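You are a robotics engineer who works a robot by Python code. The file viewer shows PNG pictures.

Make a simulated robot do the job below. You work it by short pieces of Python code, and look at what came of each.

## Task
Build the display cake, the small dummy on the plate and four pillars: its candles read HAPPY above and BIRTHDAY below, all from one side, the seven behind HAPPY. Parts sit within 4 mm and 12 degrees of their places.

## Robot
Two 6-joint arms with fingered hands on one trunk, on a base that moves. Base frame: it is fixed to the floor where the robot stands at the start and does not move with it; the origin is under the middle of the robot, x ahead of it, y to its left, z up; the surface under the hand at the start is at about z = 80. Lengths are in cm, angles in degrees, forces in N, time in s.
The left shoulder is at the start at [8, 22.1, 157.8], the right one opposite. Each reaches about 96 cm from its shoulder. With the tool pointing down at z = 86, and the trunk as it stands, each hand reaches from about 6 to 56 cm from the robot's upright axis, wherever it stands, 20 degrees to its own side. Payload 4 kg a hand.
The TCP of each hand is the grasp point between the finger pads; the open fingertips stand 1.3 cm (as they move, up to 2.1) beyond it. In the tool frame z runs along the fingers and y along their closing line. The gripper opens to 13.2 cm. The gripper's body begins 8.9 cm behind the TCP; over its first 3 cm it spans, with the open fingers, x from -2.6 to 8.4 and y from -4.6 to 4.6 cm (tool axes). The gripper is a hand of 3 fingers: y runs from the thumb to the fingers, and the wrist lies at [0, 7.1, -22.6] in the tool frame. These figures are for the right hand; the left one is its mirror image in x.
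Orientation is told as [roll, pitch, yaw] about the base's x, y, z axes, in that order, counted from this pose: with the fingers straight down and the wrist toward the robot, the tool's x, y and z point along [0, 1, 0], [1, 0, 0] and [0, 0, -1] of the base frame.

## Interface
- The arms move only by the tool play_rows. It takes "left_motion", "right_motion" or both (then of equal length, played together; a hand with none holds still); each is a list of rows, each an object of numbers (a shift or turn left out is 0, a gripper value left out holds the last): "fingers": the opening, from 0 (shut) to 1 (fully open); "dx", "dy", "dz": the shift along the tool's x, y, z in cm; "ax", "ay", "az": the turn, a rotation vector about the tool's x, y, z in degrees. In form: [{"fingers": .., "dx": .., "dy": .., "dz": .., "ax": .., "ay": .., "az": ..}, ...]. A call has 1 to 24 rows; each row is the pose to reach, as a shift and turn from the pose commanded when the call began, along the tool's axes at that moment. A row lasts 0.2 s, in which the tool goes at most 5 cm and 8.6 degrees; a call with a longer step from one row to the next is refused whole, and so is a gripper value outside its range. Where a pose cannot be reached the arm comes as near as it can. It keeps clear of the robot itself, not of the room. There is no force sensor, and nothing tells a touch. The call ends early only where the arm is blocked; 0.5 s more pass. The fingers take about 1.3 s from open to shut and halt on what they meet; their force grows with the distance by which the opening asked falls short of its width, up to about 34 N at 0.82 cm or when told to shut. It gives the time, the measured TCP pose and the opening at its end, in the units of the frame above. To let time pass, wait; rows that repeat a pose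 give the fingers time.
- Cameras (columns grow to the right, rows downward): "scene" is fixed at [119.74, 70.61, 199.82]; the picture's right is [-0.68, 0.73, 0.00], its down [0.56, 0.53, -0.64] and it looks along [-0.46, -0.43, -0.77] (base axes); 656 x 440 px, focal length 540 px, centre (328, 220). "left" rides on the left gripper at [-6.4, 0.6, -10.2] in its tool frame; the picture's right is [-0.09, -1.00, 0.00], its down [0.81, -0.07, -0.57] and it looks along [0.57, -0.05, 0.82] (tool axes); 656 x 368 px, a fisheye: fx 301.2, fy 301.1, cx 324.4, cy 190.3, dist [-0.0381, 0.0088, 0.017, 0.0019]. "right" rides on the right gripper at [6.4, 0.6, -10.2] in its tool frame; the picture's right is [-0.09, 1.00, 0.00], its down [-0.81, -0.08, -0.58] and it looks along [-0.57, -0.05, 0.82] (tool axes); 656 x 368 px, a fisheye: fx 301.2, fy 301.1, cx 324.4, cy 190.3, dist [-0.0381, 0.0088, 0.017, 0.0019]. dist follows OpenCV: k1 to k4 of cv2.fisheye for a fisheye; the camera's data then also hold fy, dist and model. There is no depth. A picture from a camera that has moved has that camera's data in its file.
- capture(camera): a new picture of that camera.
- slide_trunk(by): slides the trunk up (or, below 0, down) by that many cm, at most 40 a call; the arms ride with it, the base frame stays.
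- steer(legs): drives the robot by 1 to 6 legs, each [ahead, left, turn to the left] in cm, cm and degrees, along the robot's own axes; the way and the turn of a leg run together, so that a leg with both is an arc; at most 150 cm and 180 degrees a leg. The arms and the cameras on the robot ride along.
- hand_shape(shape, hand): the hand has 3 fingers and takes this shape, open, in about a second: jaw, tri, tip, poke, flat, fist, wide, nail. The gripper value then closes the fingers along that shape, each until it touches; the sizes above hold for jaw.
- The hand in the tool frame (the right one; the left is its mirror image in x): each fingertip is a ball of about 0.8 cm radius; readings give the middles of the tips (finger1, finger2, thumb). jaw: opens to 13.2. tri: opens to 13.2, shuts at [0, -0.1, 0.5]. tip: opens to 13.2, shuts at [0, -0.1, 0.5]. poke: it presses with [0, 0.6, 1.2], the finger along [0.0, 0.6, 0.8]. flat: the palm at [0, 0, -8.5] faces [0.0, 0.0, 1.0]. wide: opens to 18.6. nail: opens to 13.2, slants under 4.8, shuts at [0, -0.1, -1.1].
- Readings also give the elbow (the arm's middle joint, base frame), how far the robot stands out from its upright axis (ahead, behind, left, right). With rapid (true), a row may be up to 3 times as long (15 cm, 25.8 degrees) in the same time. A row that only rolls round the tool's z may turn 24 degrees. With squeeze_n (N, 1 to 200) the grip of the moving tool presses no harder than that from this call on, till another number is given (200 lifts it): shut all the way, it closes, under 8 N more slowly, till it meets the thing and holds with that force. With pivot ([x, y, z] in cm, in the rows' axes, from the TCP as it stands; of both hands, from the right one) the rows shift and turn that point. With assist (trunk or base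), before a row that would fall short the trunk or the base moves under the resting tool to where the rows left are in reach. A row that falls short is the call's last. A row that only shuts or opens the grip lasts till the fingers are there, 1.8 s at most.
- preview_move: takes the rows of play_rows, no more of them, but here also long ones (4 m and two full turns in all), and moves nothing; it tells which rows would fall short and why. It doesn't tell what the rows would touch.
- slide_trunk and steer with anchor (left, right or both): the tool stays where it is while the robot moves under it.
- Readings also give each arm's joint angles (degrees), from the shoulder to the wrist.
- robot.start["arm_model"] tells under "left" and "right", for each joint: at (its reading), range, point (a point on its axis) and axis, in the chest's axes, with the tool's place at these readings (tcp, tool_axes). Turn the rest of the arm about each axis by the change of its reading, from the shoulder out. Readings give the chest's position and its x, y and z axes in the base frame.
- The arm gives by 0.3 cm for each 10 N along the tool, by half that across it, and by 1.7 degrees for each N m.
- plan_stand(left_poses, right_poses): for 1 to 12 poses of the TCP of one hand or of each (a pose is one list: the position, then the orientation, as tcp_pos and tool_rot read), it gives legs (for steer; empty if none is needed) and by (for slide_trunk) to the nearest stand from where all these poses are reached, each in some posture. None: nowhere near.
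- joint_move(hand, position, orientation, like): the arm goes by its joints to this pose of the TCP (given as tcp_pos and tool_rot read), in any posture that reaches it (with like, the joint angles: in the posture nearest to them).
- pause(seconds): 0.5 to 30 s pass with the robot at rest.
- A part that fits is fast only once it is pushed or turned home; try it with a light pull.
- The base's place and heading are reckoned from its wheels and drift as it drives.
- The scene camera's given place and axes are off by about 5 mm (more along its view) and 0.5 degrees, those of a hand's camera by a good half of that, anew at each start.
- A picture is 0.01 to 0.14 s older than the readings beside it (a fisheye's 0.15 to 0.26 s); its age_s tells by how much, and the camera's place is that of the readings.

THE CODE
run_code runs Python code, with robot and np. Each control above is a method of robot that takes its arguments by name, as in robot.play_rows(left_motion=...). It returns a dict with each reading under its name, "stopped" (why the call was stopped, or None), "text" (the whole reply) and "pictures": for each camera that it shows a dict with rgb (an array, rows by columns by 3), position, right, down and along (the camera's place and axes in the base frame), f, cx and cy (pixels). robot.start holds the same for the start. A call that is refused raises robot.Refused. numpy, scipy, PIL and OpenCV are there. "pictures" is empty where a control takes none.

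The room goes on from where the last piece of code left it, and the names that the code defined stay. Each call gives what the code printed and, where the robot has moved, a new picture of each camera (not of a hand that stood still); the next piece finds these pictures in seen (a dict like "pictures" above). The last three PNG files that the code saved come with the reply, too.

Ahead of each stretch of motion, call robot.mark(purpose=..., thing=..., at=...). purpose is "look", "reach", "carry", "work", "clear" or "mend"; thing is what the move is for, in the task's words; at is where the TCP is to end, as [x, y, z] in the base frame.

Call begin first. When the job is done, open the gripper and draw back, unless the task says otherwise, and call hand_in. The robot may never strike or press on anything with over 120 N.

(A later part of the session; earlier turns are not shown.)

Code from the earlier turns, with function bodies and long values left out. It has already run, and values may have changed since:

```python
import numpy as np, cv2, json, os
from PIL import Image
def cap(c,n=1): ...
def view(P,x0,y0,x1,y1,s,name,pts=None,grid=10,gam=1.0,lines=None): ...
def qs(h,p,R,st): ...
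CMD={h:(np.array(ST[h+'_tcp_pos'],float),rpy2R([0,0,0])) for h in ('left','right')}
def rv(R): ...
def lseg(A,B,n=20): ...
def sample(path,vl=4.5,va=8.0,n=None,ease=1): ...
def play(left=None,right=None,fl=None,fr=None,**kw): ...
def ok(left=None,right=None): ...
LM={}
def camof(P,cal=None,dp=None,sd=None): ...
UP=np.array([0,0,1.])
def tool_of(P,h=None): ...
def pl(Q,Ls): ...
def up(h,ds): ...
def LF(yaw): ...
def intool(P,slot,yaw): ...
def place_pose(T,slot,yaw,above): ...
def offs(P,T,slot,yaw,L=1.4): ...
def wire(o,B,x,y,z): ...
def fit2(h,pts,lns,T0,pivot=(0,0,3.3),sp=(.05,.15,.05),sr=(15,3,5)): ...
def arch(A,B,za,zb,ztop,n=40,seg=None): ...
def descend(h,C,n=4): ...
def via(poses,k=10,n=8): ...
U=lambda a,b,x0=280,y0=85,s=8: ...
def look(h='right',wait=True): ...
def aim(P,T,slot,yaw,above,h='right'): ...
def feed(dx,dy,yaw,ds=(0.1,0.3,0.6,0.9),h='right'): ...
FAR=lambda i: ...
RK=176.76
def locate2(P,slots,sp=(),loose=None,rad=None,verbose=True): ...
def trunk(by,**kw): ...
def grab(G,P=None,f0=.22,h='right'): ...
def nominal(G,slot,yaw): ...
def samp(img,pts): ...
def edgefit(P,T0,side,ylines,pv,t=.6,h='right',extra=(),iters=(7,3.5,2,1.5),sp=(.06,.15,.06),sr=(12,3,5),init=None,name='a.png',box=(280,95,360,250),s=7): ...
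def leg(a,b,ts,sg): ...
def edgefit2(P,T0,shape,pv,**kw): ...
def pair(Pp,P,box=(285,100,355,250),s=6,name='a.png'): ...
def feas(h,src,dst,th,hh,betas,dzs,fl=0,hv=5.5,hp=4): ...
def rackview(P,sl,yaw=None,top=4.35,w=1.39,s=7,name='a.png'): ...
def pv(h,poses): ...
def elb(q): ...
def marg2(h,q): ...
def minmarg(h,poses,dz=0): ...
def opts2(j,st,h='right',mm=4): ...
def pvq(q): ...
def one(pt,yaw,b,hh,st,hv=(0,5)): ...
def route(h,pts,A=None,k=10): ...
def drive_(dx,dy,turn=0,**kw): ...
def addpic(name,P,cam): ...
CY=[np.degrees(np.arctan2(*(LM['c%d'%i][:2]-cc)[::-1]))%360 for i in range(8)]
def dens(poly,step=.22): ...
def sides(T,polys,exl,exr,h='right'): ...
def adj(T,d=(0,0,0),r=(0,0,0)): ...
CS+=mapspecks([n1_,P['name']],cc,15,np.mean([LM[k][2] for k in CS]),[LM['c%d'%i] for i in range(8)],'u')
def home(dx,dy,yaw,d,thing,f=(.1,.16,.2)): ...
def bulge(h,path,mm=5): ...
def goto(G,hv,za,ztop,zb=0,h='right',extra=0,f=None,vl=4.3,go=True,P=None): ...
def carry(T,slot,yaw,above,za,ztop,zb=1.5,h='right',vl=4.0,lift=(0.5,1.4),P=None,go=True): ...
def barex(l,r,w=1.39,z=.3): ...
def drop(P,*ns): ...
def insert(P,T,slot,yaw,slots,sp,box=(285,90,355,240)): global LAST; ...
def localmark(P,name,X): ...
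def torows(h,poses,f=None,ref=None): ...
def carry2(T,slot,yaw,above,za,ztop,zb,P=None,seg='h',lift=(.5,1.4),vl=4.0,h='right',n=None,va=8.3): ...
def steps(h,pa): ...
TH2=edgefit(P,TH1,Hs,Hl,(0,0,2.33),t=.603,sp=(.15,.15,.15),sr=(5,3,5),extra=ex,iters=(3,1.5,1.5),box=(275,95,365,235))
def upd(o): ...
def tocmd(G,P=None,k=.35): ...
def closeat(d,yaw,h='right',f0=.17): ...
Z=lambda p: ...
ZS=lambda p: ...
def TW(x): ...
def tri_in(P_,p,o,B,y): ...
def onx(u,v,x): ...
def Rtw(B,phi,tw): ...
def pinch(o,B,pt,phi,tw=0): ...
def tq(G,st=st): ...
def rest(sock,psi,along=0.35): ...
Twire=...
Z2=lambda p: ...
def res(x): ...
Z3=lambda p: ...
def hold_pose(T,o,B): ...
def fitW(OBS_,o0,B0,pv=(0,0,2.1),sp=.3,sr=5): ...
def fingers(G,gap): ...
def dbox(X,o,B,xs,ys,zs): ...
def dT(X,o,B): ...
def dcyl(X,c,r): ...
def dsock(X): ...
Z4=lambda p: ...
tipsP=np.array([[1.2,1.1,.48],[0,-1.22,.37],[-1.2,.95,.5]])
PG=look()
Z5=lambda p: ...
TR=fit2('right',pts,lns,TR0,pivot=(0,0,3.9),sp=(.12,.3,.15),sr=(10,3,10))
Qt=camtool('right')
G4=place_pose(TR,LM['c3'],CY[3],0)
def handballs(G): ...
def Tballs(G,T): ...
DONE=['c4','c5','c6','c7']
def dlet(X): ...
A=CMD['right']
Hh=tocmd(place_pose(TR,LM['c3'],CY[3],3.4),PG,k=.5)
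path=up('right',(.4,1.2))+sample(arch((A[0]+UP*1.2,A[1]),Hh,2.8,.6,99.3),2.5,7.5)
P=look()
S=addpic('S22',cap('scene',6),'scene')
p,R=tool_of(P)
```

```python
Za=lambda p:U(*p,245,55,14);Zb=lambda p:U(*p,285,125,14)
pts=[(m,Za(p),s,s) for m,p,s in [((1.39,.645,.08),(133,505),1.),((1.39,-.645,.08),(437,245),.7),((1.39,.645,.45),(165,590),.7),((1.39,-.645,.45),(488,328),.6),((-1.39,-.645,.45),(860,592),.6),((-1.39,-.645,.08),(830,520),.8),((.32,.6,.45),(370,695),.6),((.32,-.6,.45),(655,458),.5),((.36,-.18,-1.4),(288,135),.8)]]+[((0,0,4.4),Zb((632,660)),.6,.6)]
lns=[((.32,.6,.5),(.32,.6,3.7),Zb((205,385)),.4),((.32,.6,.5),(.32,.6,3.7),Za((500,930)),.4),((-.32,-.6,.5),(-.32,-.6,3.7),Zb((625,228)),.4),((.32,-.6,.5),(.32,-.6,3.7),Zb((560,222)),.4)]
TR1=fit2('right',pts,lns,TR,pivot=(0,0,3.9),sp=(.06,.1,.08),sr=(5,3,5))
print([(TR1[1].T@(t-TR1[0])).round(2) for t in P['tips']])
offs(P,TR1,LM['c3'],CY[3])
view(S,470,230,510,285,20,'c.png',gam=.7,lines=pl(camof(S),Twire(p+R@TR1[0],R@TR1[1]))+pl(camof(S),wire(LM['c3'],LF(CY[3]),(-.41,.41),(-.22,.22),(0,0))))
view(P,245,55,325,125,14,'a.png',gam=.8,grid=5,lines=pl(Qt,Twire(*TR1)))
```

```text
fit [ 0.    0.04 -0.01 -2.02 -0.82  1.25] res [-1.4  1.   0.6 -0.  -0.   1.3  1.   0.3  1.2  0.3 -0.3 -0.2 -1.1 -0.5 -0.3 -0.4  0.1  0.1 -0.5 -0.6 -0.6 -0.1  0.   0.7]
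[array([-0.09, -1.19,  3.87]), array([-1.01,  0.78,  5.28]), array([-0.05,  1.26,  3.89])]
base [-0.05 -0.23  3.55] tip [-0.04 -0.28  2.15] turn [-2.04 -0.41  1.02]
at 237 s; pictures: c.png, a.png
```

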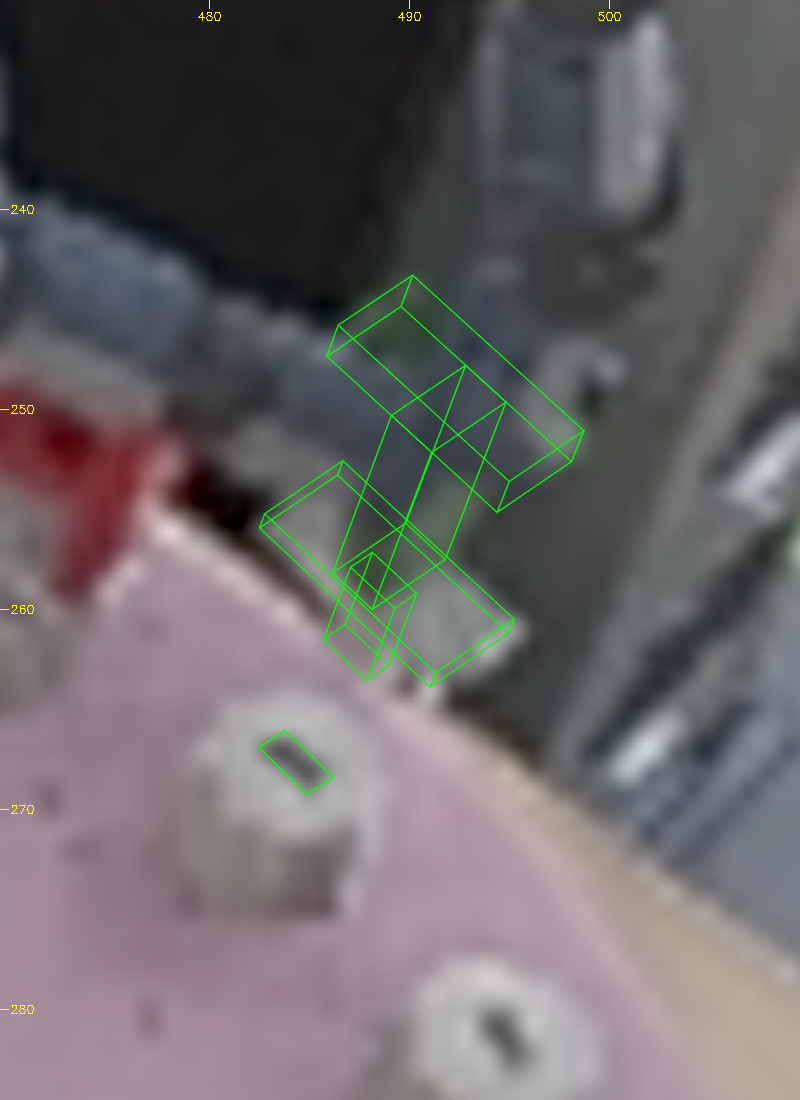

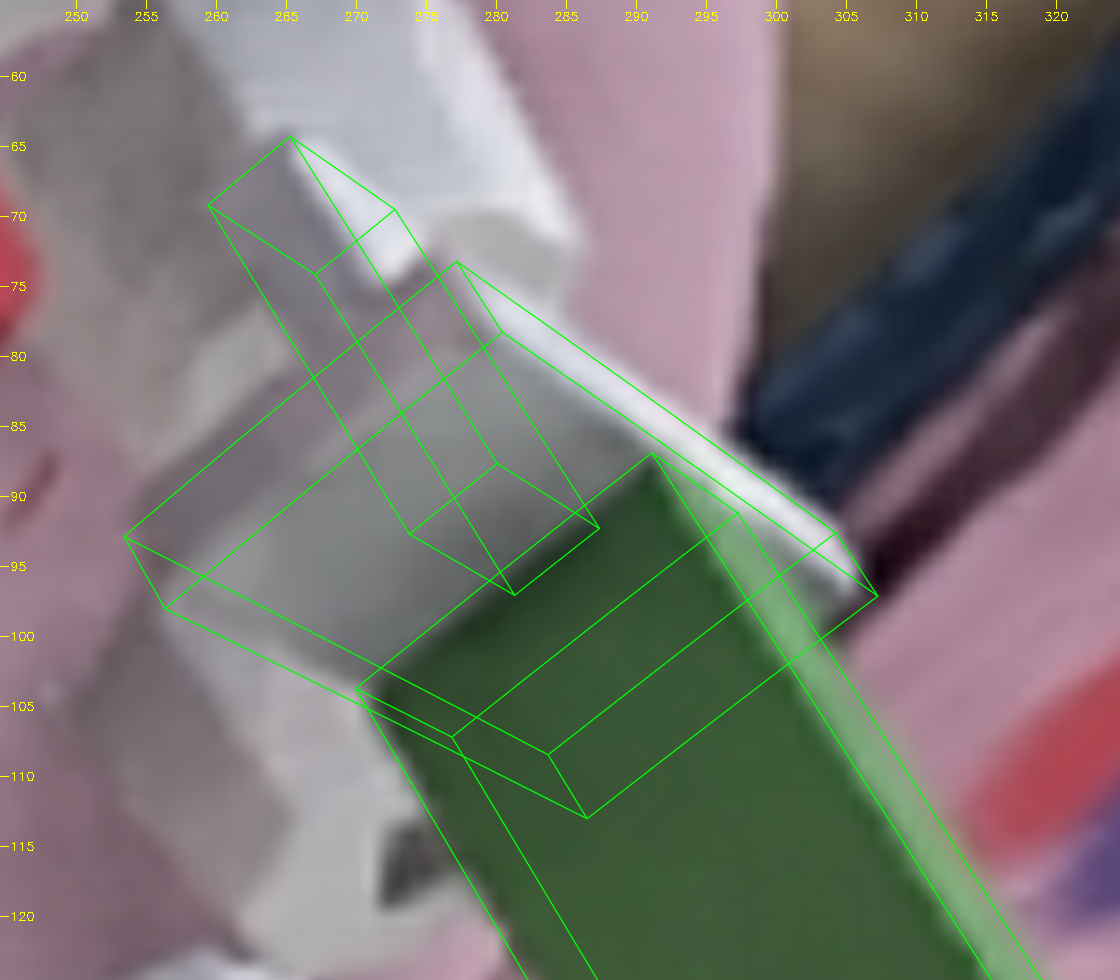

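```python
TR2=adj(TR1,(-.13,0,0),(0,.4,0))
offs(P,TR2,LM['c3'],CY[3])
aim(P,TR2,LM['c3'],CY[3],1.85)
P=look();locate2(P,[],CS,.15);LAST=P
o,M=offs(P,TR2,LM['c3'],CY[3])
S=addpic('S23',cap('scene',6),'scene');p,R=tool_of(P)
Image.fromarray(np.hstack([view(S,474,245,504,280,20,None,gam=.7,lines=pl(camof(S),Twire(p+R@TR2[0],R@TR2[1]))+pl(camof(S),wire(LM['c3'],LF(CY[3]),(-.41,.41),(-.22,.22),(0,0)))),view(S,474,245,504,280,20,None,gam=.7)])).save('c.png')
Image.fromarray(np.hstack([view(P,240,45,310,115,10,None,gam=.8,grid=5,lines=pl(Qt,Twire(*TR2))+pl(camof(P),wire(LM['c3'],LF(CY[3]),(-.41,.41),(-.22,.22),(0,0)))),view(P,240,45,310,115,10,None,gam=.8)])).save('a.png')
```

```text
base [-0.18 -0.23  3.55] tip [-0.18 -0.28  2.15] turn [-2.05 -0.01  1.02]
move [ 0.02 -0.21 -1.68] [-0.44 -2.   -1.02]
right t 237.8 at [40.4  47.72 97.96] [-44.7, -26.3, 148.7] err [-0.03  0.16  0.32] [ 0.09 -0.14 -0.17] gap 0.12 q [-53.  -3. 103. -18. -65. -69.] chest [2.89, 27.33, 150.85]
R77 specks 23 marks 23 rms 0.12 DP [ 0.07  0.13 -0.16  0.08  0.02  0.02] sd [0.02 0.03 0.03]
base [-0.05 -0.03  1.87] tip [-0.04 -0.03  0.47] turn [-0.   -0.11  0.05]
at 238 s; pictures: scene, right, c.png, a.png
```

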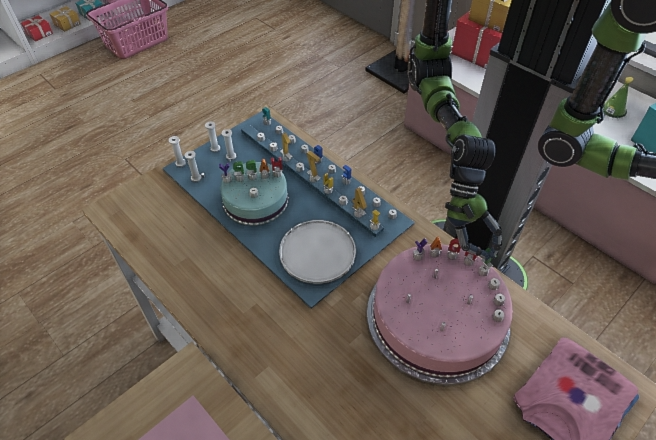

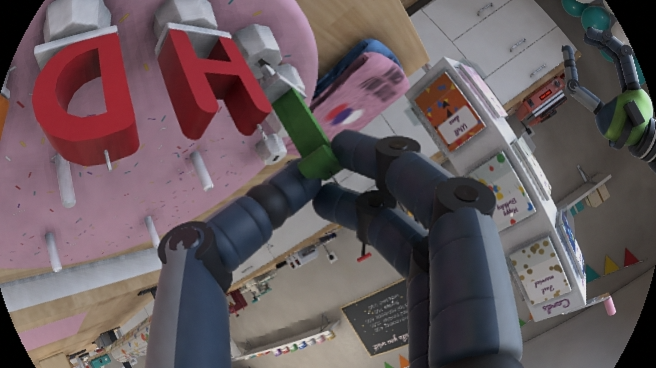

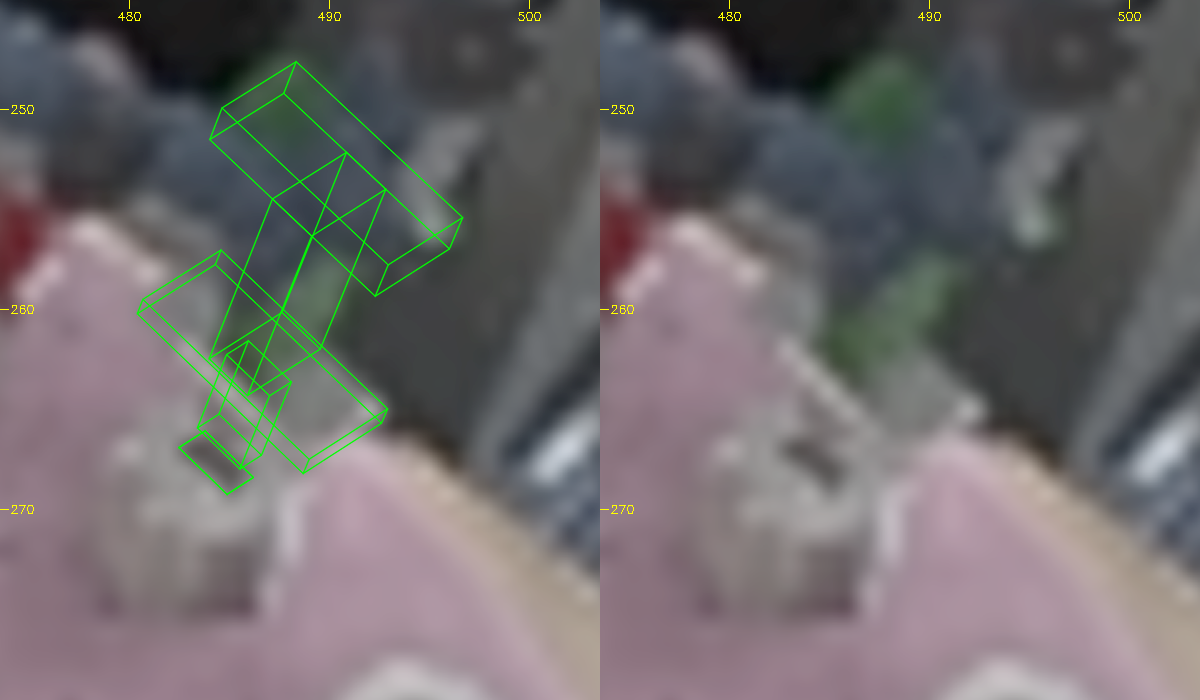

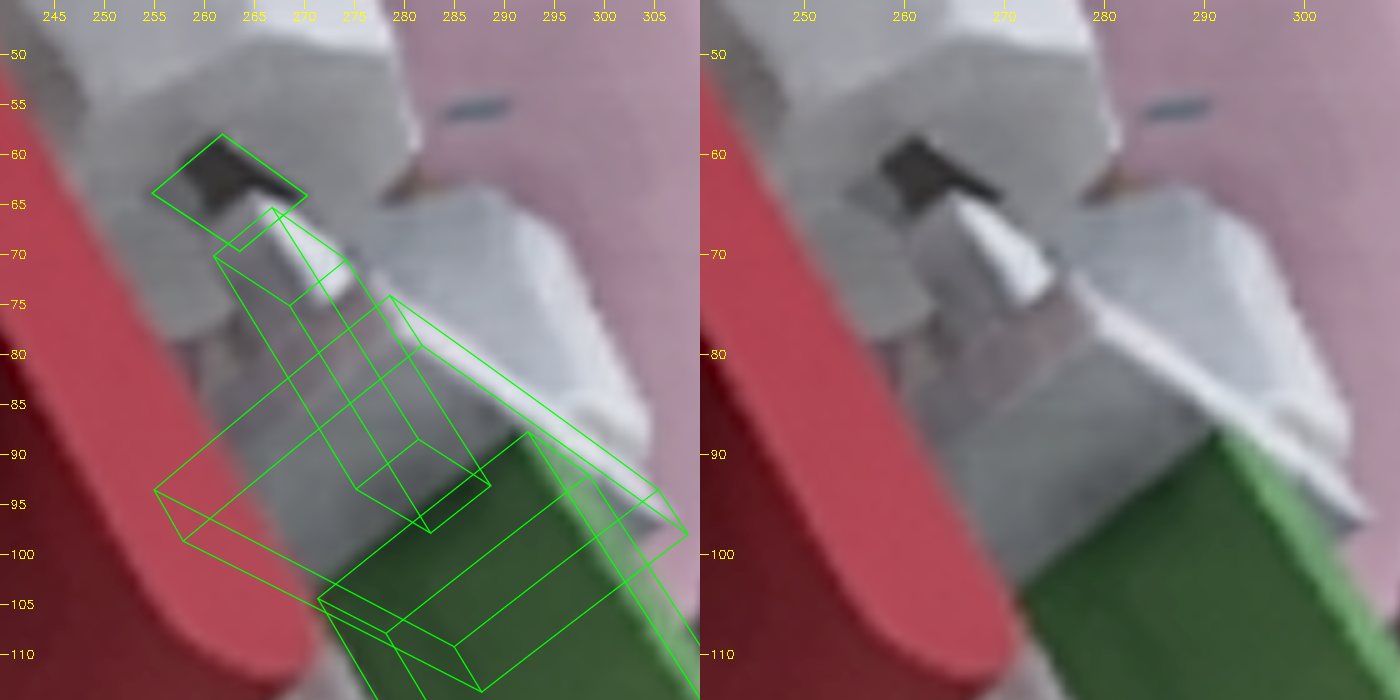

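```python
P1=P
feed(.02,0,CY[3],np.array([.1,.25,.42,.6,.78,.92]))
P=look();locate2(P,[],CS,.12);LAST=P
o,M=offs(P,TR2,LM['c3'],CY[3])
pair(P1,P,(245,45,350,195),6)
```

```text
right t 240.0 at [40.28 47.67 97.06] [-44.7, -26.3, 148.6] err [-0.15  0.13  0.34] [ 0.09 -0.14 -0.27] gap 0.12 q [-53.  -3. 102. -18. -63. -68.] chest [2.89, 27.33, 150.85]
  res R78 u52 [-0.23 -0.91]
R78 specks 14 marks 14 rms 0.24 DP [ 0.02  0.19 -0.09 -0.08  0.05  0.03] sd [0.02 0.03 0.03]
base [-0.03 -0.08  0.98] tip [-0.03 -0.08 -0.42] turn [-0.03 -0.2   0.  ]
at 241 s; pictures: scene, right, a.png
```

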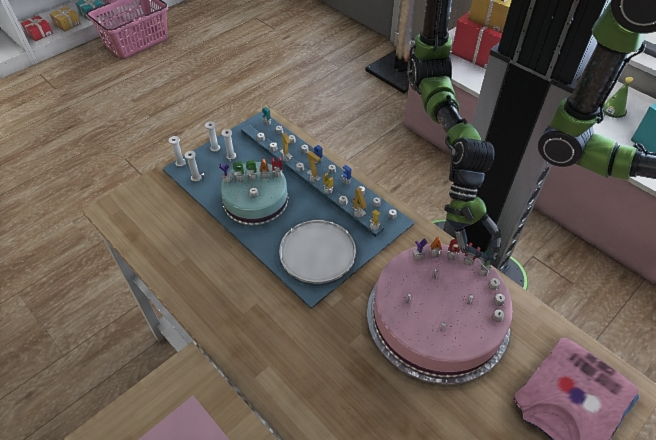

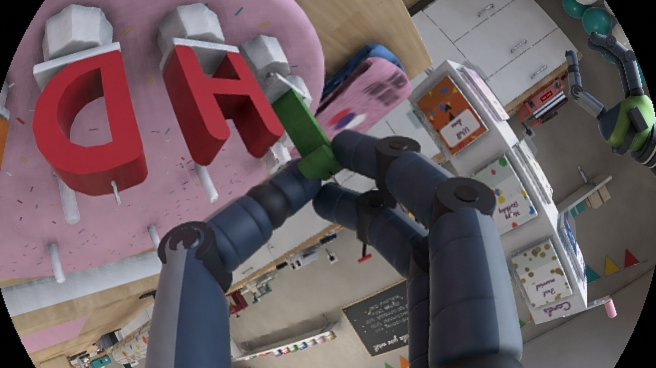

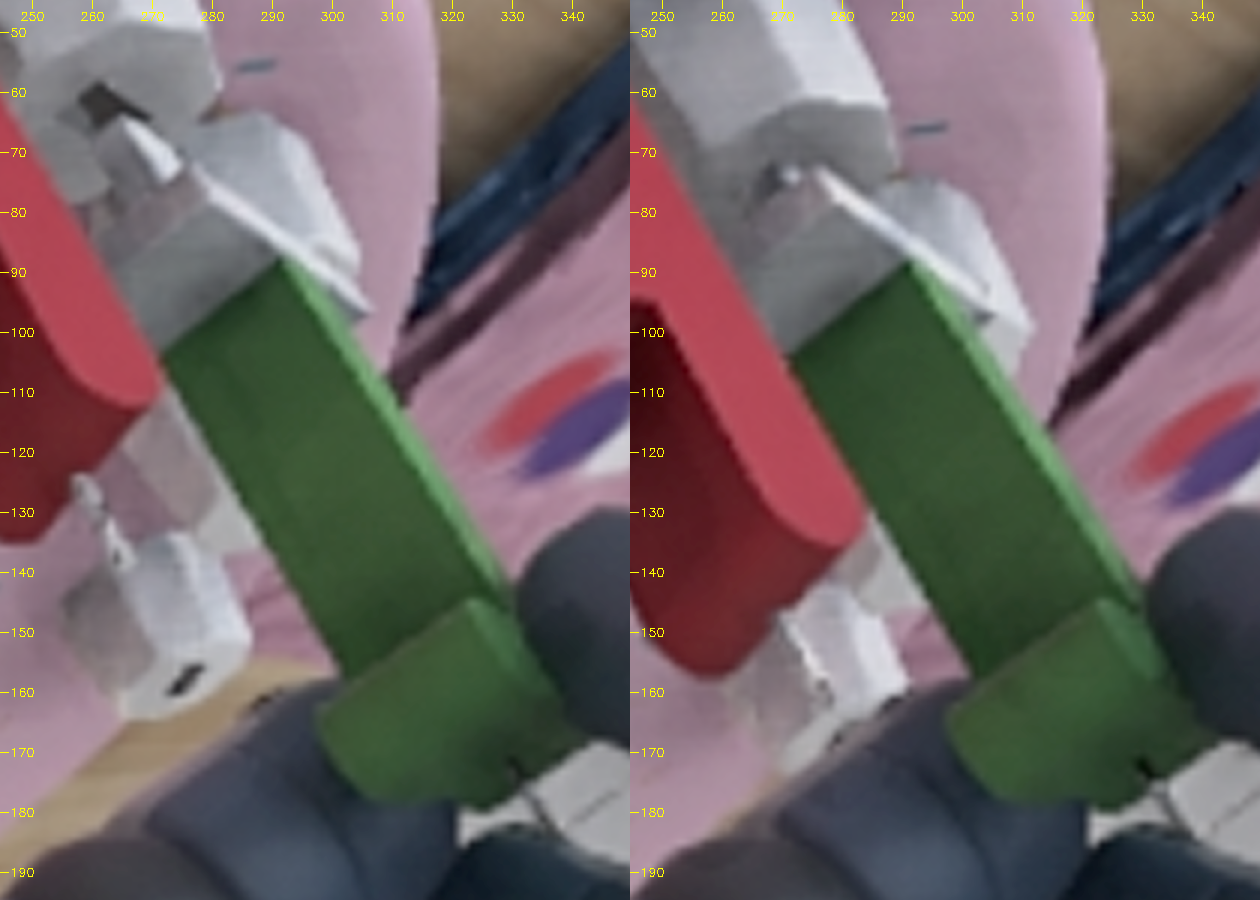

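```python
P1=P
home(0,.03,CY[3],o[2]+.07,'T candle',f=(.06,.12,.17))
P=look();locate2(P,[],CS,.12);LAST=P
Image.fromarray(np.hstack([view(P,245,45,350,195,6,None,gam=.7,lines=pl(camof(P),Twire(LM['c3'],LF(CY[3])))),view(P,245,45,350,195,6,None,gam=.7)])).save('a.png')
view(P,0,0,330,220,4,'b.png',gam=.8,grid=20)
```

```text
right t 241.6 at [40.52 47.77 96.01] [-44.8, -26.3, 148.7] err [0.06 0.24 0.35] [ 0.17 -0.19 -0.21] gap 0.17 q [-53.  -3. 100. -18. -62. -68.] chest [2.87, 27.32, 150.86]
right t 243.2 at [40.43 47.66 95.98] [-44.7, -26.3, 148.6] err [-0.03  0.13  0.32] [ 0.09 -0.14 -0.27] gap 2.1 q [-53.  -3. 100. -18. -62. -68.] chest [2.89, 27.33, 150.85]
R79 specks 5 marks 5 rms 0.21 DP [ 0.04  0.17 -0.05  0.02 -0.02  0.09] sd [0.04 0.04 0.04]
at 244 s; pictures: scene, right, a.png, b.png
```

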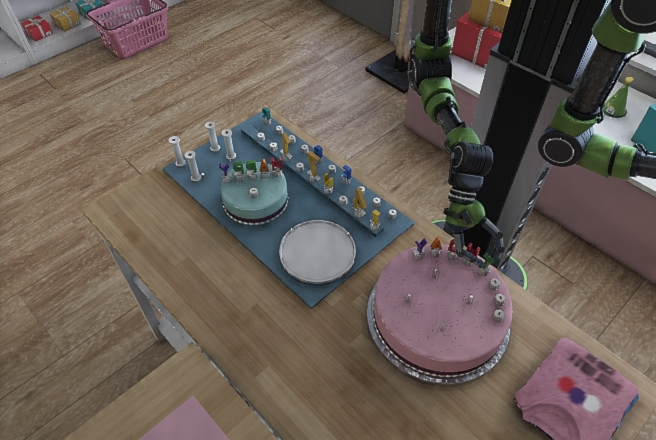

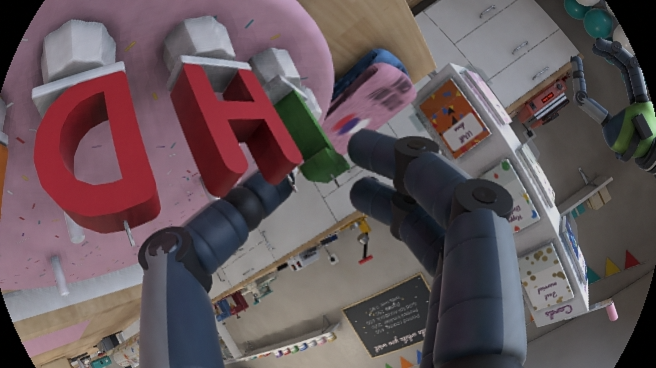

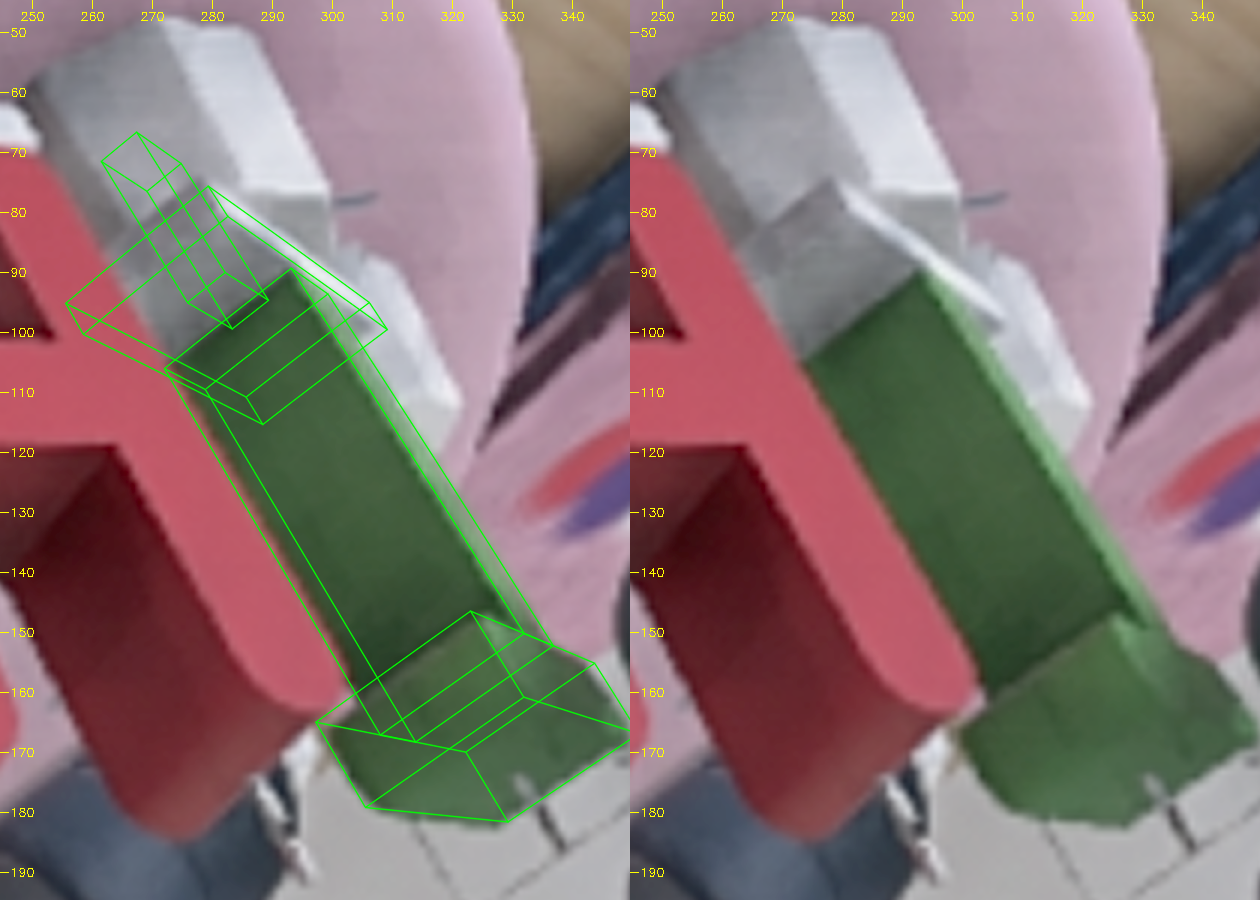

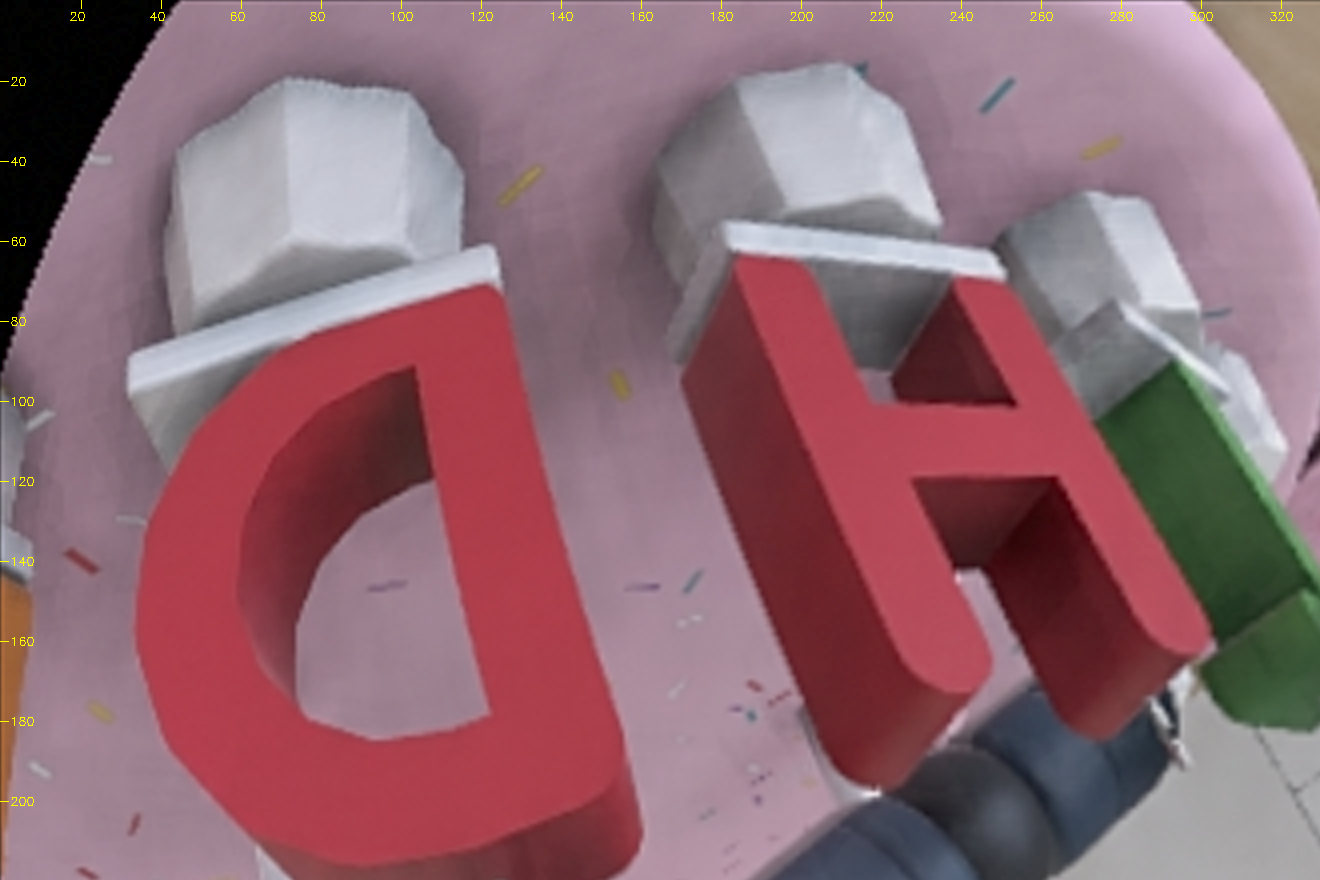

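```python
sI=FAR(8)+LF(RK)@[0.05,-.25,0]
def both(src,ys,dst,yd,pt,phi,tw,st,hv=(5,3.5)):
    out=[]
    for o,y,h in ((src,ys,hv[0]),(dst,yd,hv[1])):
        G=pinch(o,LF(y),pt,phi,tw)
        for d in (0,h):
            q=qs('right',G[0]+UP*d,G[1],st);out.append('-' if not q else '%d(%d)'%(marg2('right',q[0]),q[0][5]))
    return out
for st in [(2.67,27.16,-.8,150.8),(2.9,32,-.8,150.8),(3.1,36,-.8,150.8)]:
    print(st)
    for tw in (28,-28):
        for phi in (0,10,20,30): print('  I',tw,phi,both(sI,RK,LM['c1'],CY[1],(0,0,3.8),phi,tw,st))
```

```text
(2.67, 27.16, -0.8, 150.8)
  I 28 0 ['41(-113)', '34(-118)', '-', '-']
  I 28 10 ['39(-117)', '31(-121)', '9(-37)', '3(-41)']
  I 28 20 ['38(-123)', '29(-125)', '10(-34)', '5(-38)']
  I 28 30 ['39(-132)', '30(-132)', '15(-30)', '10(-33)']
  I -28 0 ['2(169)', '1(170)', '17(-91)', '20(-96)']
  I -28 10 ['14(157)', '10(161)', '22(-86)', '25(-90)']
  I -28 20 ['27(144)', '20(151)', '25(-79)', '28(-84)']
  I -28 30 ['37(134)', '29(142)', '27(-69)', '30(-75)']
(2.9, 32, -0.8, 150.8)
  I 28 0 ['39(-120)', '31(-125)', '3(-46)', '-3(-50)']
  I 28 10 ['37(-126)', '28(-129)', '3(-44)', '-1(-47)']
  I 28 20 ['36(-135)', '28(-136)', '7(-39)', '2(-43)']
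  I 28 30 ['25(-146)', '27(-144)', '12(-34)', '8(-37)']
  I -28 0 ['15(156)', '13(158)', '24(-97)', '20(-101)']
  I -28 10 ['27(144)', '22(149)', '28(-91)', '25(-95)']
  I -28 20 ['29(135)', '27(141)', '31(-83)', '31(-87)']
  I -28 30 ['14(128)', '12(135)', '32(-73)', '35(-78)']
(3.1, 36, -0.8, 150.8)
  I 28 0 ['37(-128)', '29(-132)', '-2(-51)', '-7(-55)']
  I 28 10 ['35(-136)', '27(-138)', '0(-48)', '-4(-51)']
  I 28 20 ['25(-146)', '25(-146)', '5(-43)', '0(-47)']
  I 28 30 ['15(-156)', '17(-154)', '11(-37)', '7(-41)']
  I -28 0 ['26(145)', '23(148)', '23(-101)', '19(-104)']
  I -28 10 ['26(135)', '25(141)', '29(-94)', '25(-98)']
  I -28 20 ['12(128)', '10(135)', '35(-86)', '31(-90)']
  I -28 30 ['16(124)', '13(131)', '36(-75)', '38(-80)']
at 244 s; pictures: none, as the robot has not moved
```

```python
DONE=['c3','c4','c5','c6','c7']
def dnum(X,which=(2,4,7)): return min(dbox(X,FAR(i),LF(RK),(-2.4,2.4),(-.95,.7),(0,9.1)) for i in which)
def allb(g,gap): return np.r_[fingers(g,gap),handballs(g)]
GI=pinch(sI,LF(RK),(0,0,3.8),27,28);A=CMD['right']
Hh=tocmd((GI[0]+UP*4.5,GI[1]),k=.5)
A1=(A[0]+UP*3.2-A[1][:,2]*1.0,A[1])
path=sample(via([A,A1,(A1[0]+[0,-6,2.2],lseg(A,Hh,10)[2][1]),(Hh[0]+[0,5,7],lseg(A,Hh,10)[8][1]),(Hh[0]+UP*3,Hh[1]),Hh],k=14),4,7.5)
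for g in path: print(g[0],dlet(allb(g,2.3)).round(1),dnum(allb(g,2.5)).round(1),tq(g))
print('grasp',dnum(allb(GI,2.2)).round(1),dnum(allb(GI,.3)).round(1),ok(right=path))
```

```text
[40.41 47.07 97.53] 0.7 22.9 [-53, -4, 103, -17, -64, -69] m42
[ 40.37  44.56 100.25] 2.4 21.5 [-50, -5, 110, -16, -69, -74] m36
[ 40.44  40.9  101.38] 3.2 19.1 [-47, -8, 116, -14, -73, -81] m31
[ 40.79  37.08 101.4 ] 3.3 16.3 [-42, -10, 119, -12, -74, -88] m28
[ 41.22  33.27 101.09] 3.7 13.8 [-37, -13, 121, -11, -74, -95] m25
[ 41.65  29.46 100.78] 5.6 11.9 [-31, -14, 123, -9, -74, -103] m23
[ 42.09  25.65 100.47] 8.0 10.8 [-25, -16, 124, -7, -74, -111] m22
[42.48 21.87 99.94] 10.5 9.4 [-19, -17, 125, -5, -74, -119] m22
[42.6  18.56 98.04] 12.8 6.0 [-14, -18, 123, -4, -71, -126] m23
[42.61 16.32 95.01] 14.6 2.7 [-11, -19, 119, -3, -66, -130] m27
[42.61 16.11 93.11] 14.8 1.8 [-10, -19, 116, -3, -63, -131] m30
right 11 rows (22.8, 7) every row is in reach
grasp 1.1 1.1 True
at 244 s; pictures: scene
```

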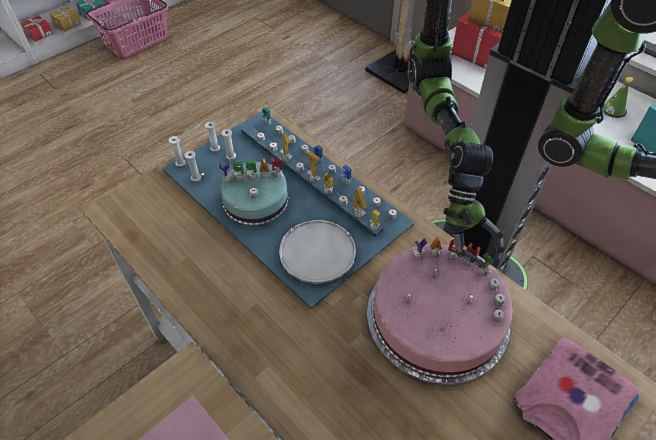

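```python
robot.mark(purpose='reach',thing='I candle',at=[float(x) for x in GI[0]])
path=up('right',(.8,))+[(path[0][0]+UP*.5,path[0][1])]+path[1:]
play(right=path,fr=[.17,.18,.2,.22])
P=look();LAST=P
def Iwire(o,B): return wire(o,B,(-1.39,1.39),(-.645,.645),(.08,.45))+wire(o,B,(-.32,.32),(-.6,.6),(1.05,3.78))+wire(o,B,(-1.05,1.05),(-.6,.6),(3.78,4.4))+wire(o,B,(-1.05,1.05),(-.6,.6),(.45,1.05))
Image.fromarray(np.hstack([view(P,240,30,340,170,7,None,gam=.8,lines=pl(camof(P),Iwire(sI,LF(RK)))),view(P,240,30,340,170,7,None,gam=.8)])).save('a.png')
```

```text
right t 246.6 at [42.32 15.97 93.12] [-24.1, -12.5, 151.5] err [-0.29 -0.14  0.01] [ 0.12  0.04 -0.04] gap 2.76 q [ -10.  -19.  117.   -3.  -63. -131.] chest [2.83, 27.37, 150.91]
at 247 s; pictures: scene, right, a.png
```

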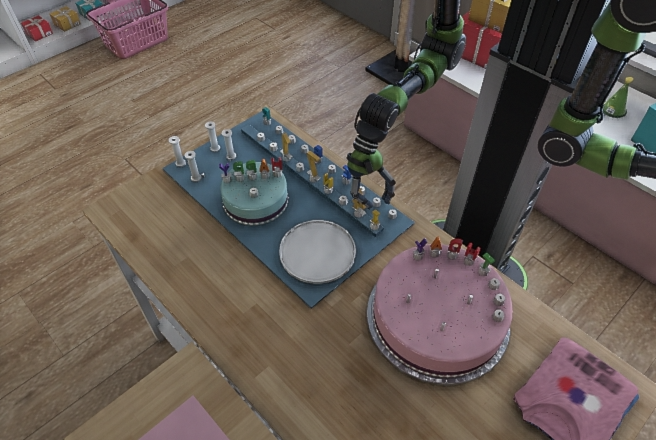

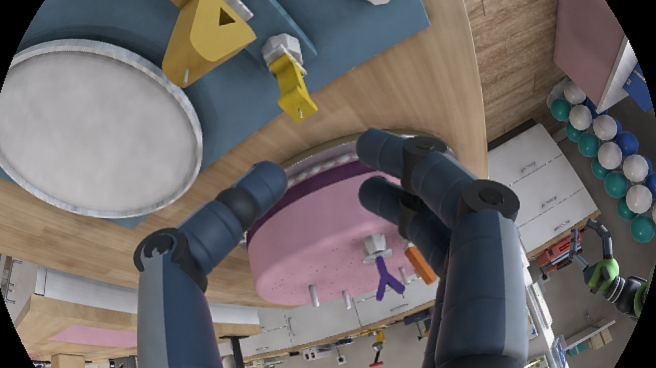

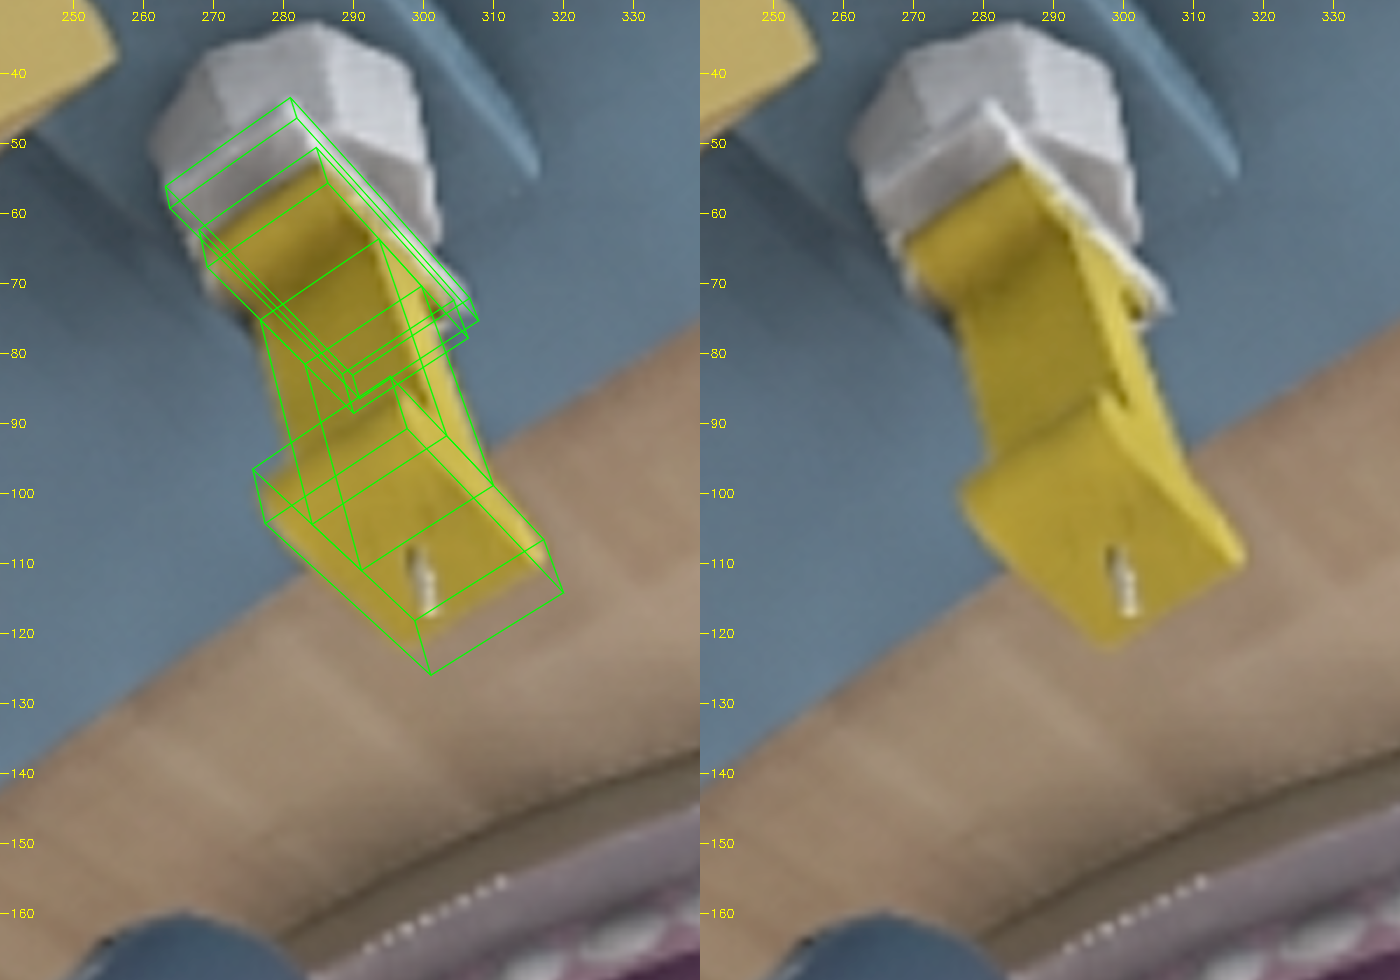

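```python
nT=-TR1[1][:,1];cT=TR1[0]+TR1[1]@[-.07,0,3.88];print(nT,cT,-TH2[1][:,1],TH2[0]+TH2[1]@[-.05,.05,2.38])
def pinch2(o,B,pt,phi,n=np.array([.49,.87,.06]),c=np.array([.6,-.04,.45])):
    n=n/np.linalg.norm(n);z=np.array([0,0,1.])-n*n[2];z/=np.linalg.norm(z);Mt=np.c_[np.cross(n,z),n,z]
    ph=np.radians(phi);Mw=np.c_[B@[np.cos(ph),0,-np.sin(ph)],-B[:,1],B@[-np.sin(ph),0,-np.cos(ph)]];R=Mw@Mt.T
    return o+B@np.array(pt,float)-R@c,R
GI=pinch2(sI,LF(RK),(0,0,3.8),27);print(np.linalg.det(GI[1]),rv(GI[1]@CMD['right'][1].T),dnum(allb(GI,2.2)),tq(pinch2(LM['c1'],LF(CY[1]),(0,0,3.8),27)),tq(pinch2(LM['c1']+UP*3.5,LF(CY[1]),(0,0,3.8),27)))
C=tocmd(GI,P,k=.5)
pa=descend('right',C)[:5]
if ok(right=pa):
    play(right=pa,fr=[.21,.2,.19,.17,.165])
    P=look();LAST=P
    p,R=tool_of(P);print([(LF(RK).T@(p+R@t-sI)).round(2) for t in tipsP])
    Image.fromarray(np.hstack([view(P,260,60,360,210,7,None,gam=.8,lines=pl(camof(P),Iwire(sI,LF(RK)))),view(P,260,60,360,210,7,None,gam=.8)])).save('a.png')
```

```text
[0.52 0.85 0.07] [0.65 0.15 0.53] [0.43 0.9  0.02] [ 0.61 -0.06  0.41]
0.9999999999999996 [0.29 3.51 0.16] 1.0810113638588295 [-63, 28, 64, -30, -100, -33] m14 [-63, 28, 70, -31, -106, -36] m9
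right 5 rows (33.3, 0) every row is in reach
right t 248.4 at [42.71 16.33 88.81] [-22.7, -15.5, 151.2] err [-0.08 -0.05  0.17] [-0.02 -0.2  -0.12] gap 2.28 q [ -10.  -17.  108.   -2.  -60. -131.] chest [2.83, 27.37, 150.9]
[array([-0.07, -1.34,  3.99]), array([0.  , 1.27, 3.91]), array([-1.9 , -0.04,  4.83])]
at 249 s; pictures: scene, right, a.png
```

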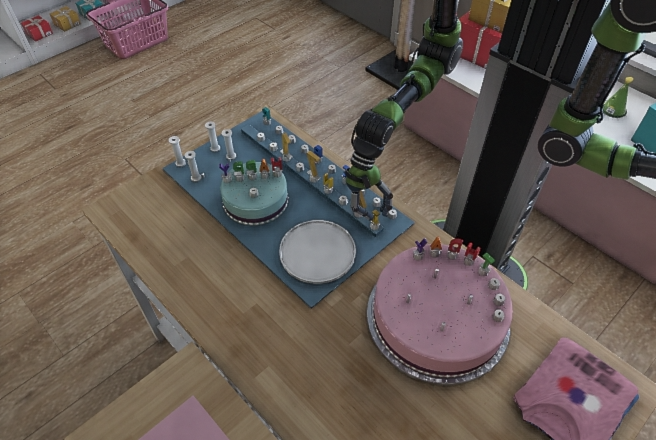

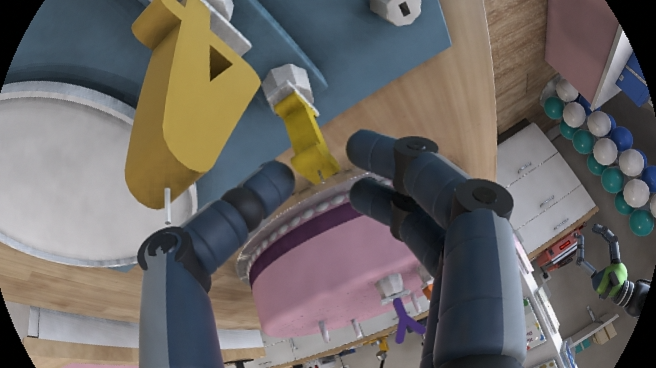

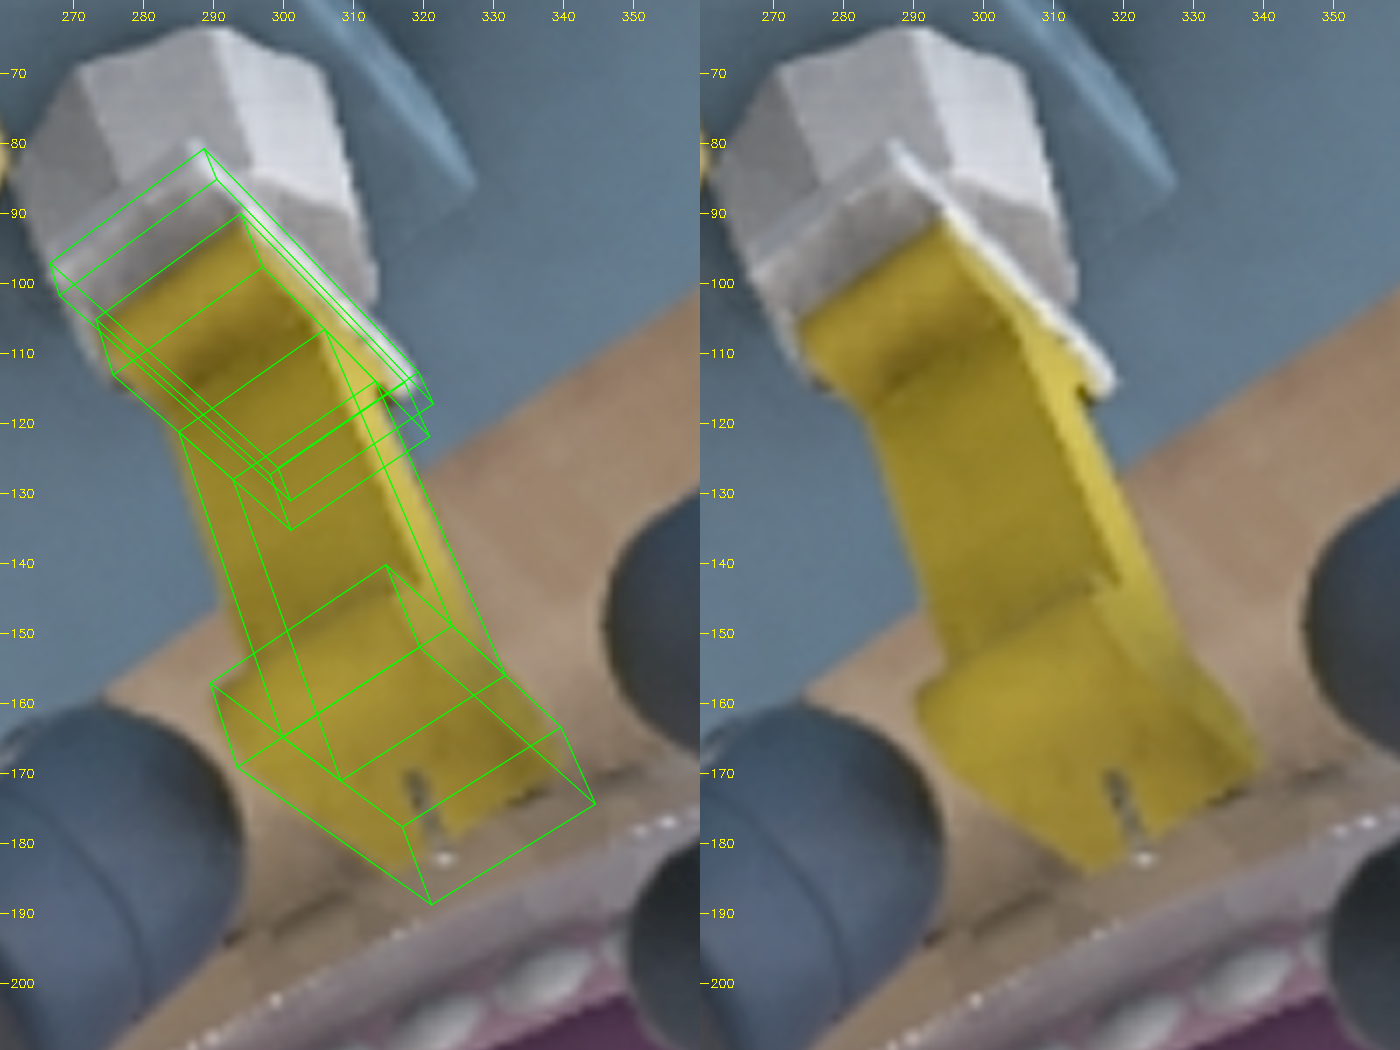

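```python
closeat([.04,.07,-.16],RK,f0=.15)
PG=look()
p,R=tool_of(PG);TI0=intool(PG,sI+LF(RK)@[0,.04,0],RK)
print([(TI0[1].T@(t-TI0[0])).round(2) for t in PG['tips']])
Image.fromarray(np.hstack([view(PG,260,60,360,210,7,None,gam=.8,lines=pl(Qt,Iwire(*TI0))),view(PG,260,60,360,210,7,None,gam=.8)])).save('a.png')
```

```text
right t 250.9 at [42.67 16.34 88.57] [-22.8, -15.5, 151.2] err [-0.19  0.    0.09] [ 0.06 -0.25 -0.15] gap 0.48 q [ -10.  -17.  108.   -2.  -60. -131.] chest [2.84, 27.37, 150.9]
[[1.19, 1.11, 0.53], [-1.25, 0.53, 0.52], [0.01, -1.16, 0.39]]
[array([-0.2 , -1.46,  3.74]), array([-1.58,  0.54,  4.63]), array([-0.12,  1.1 ,  3.87])]
at 251 s; pictures: scene, right, a.png
```

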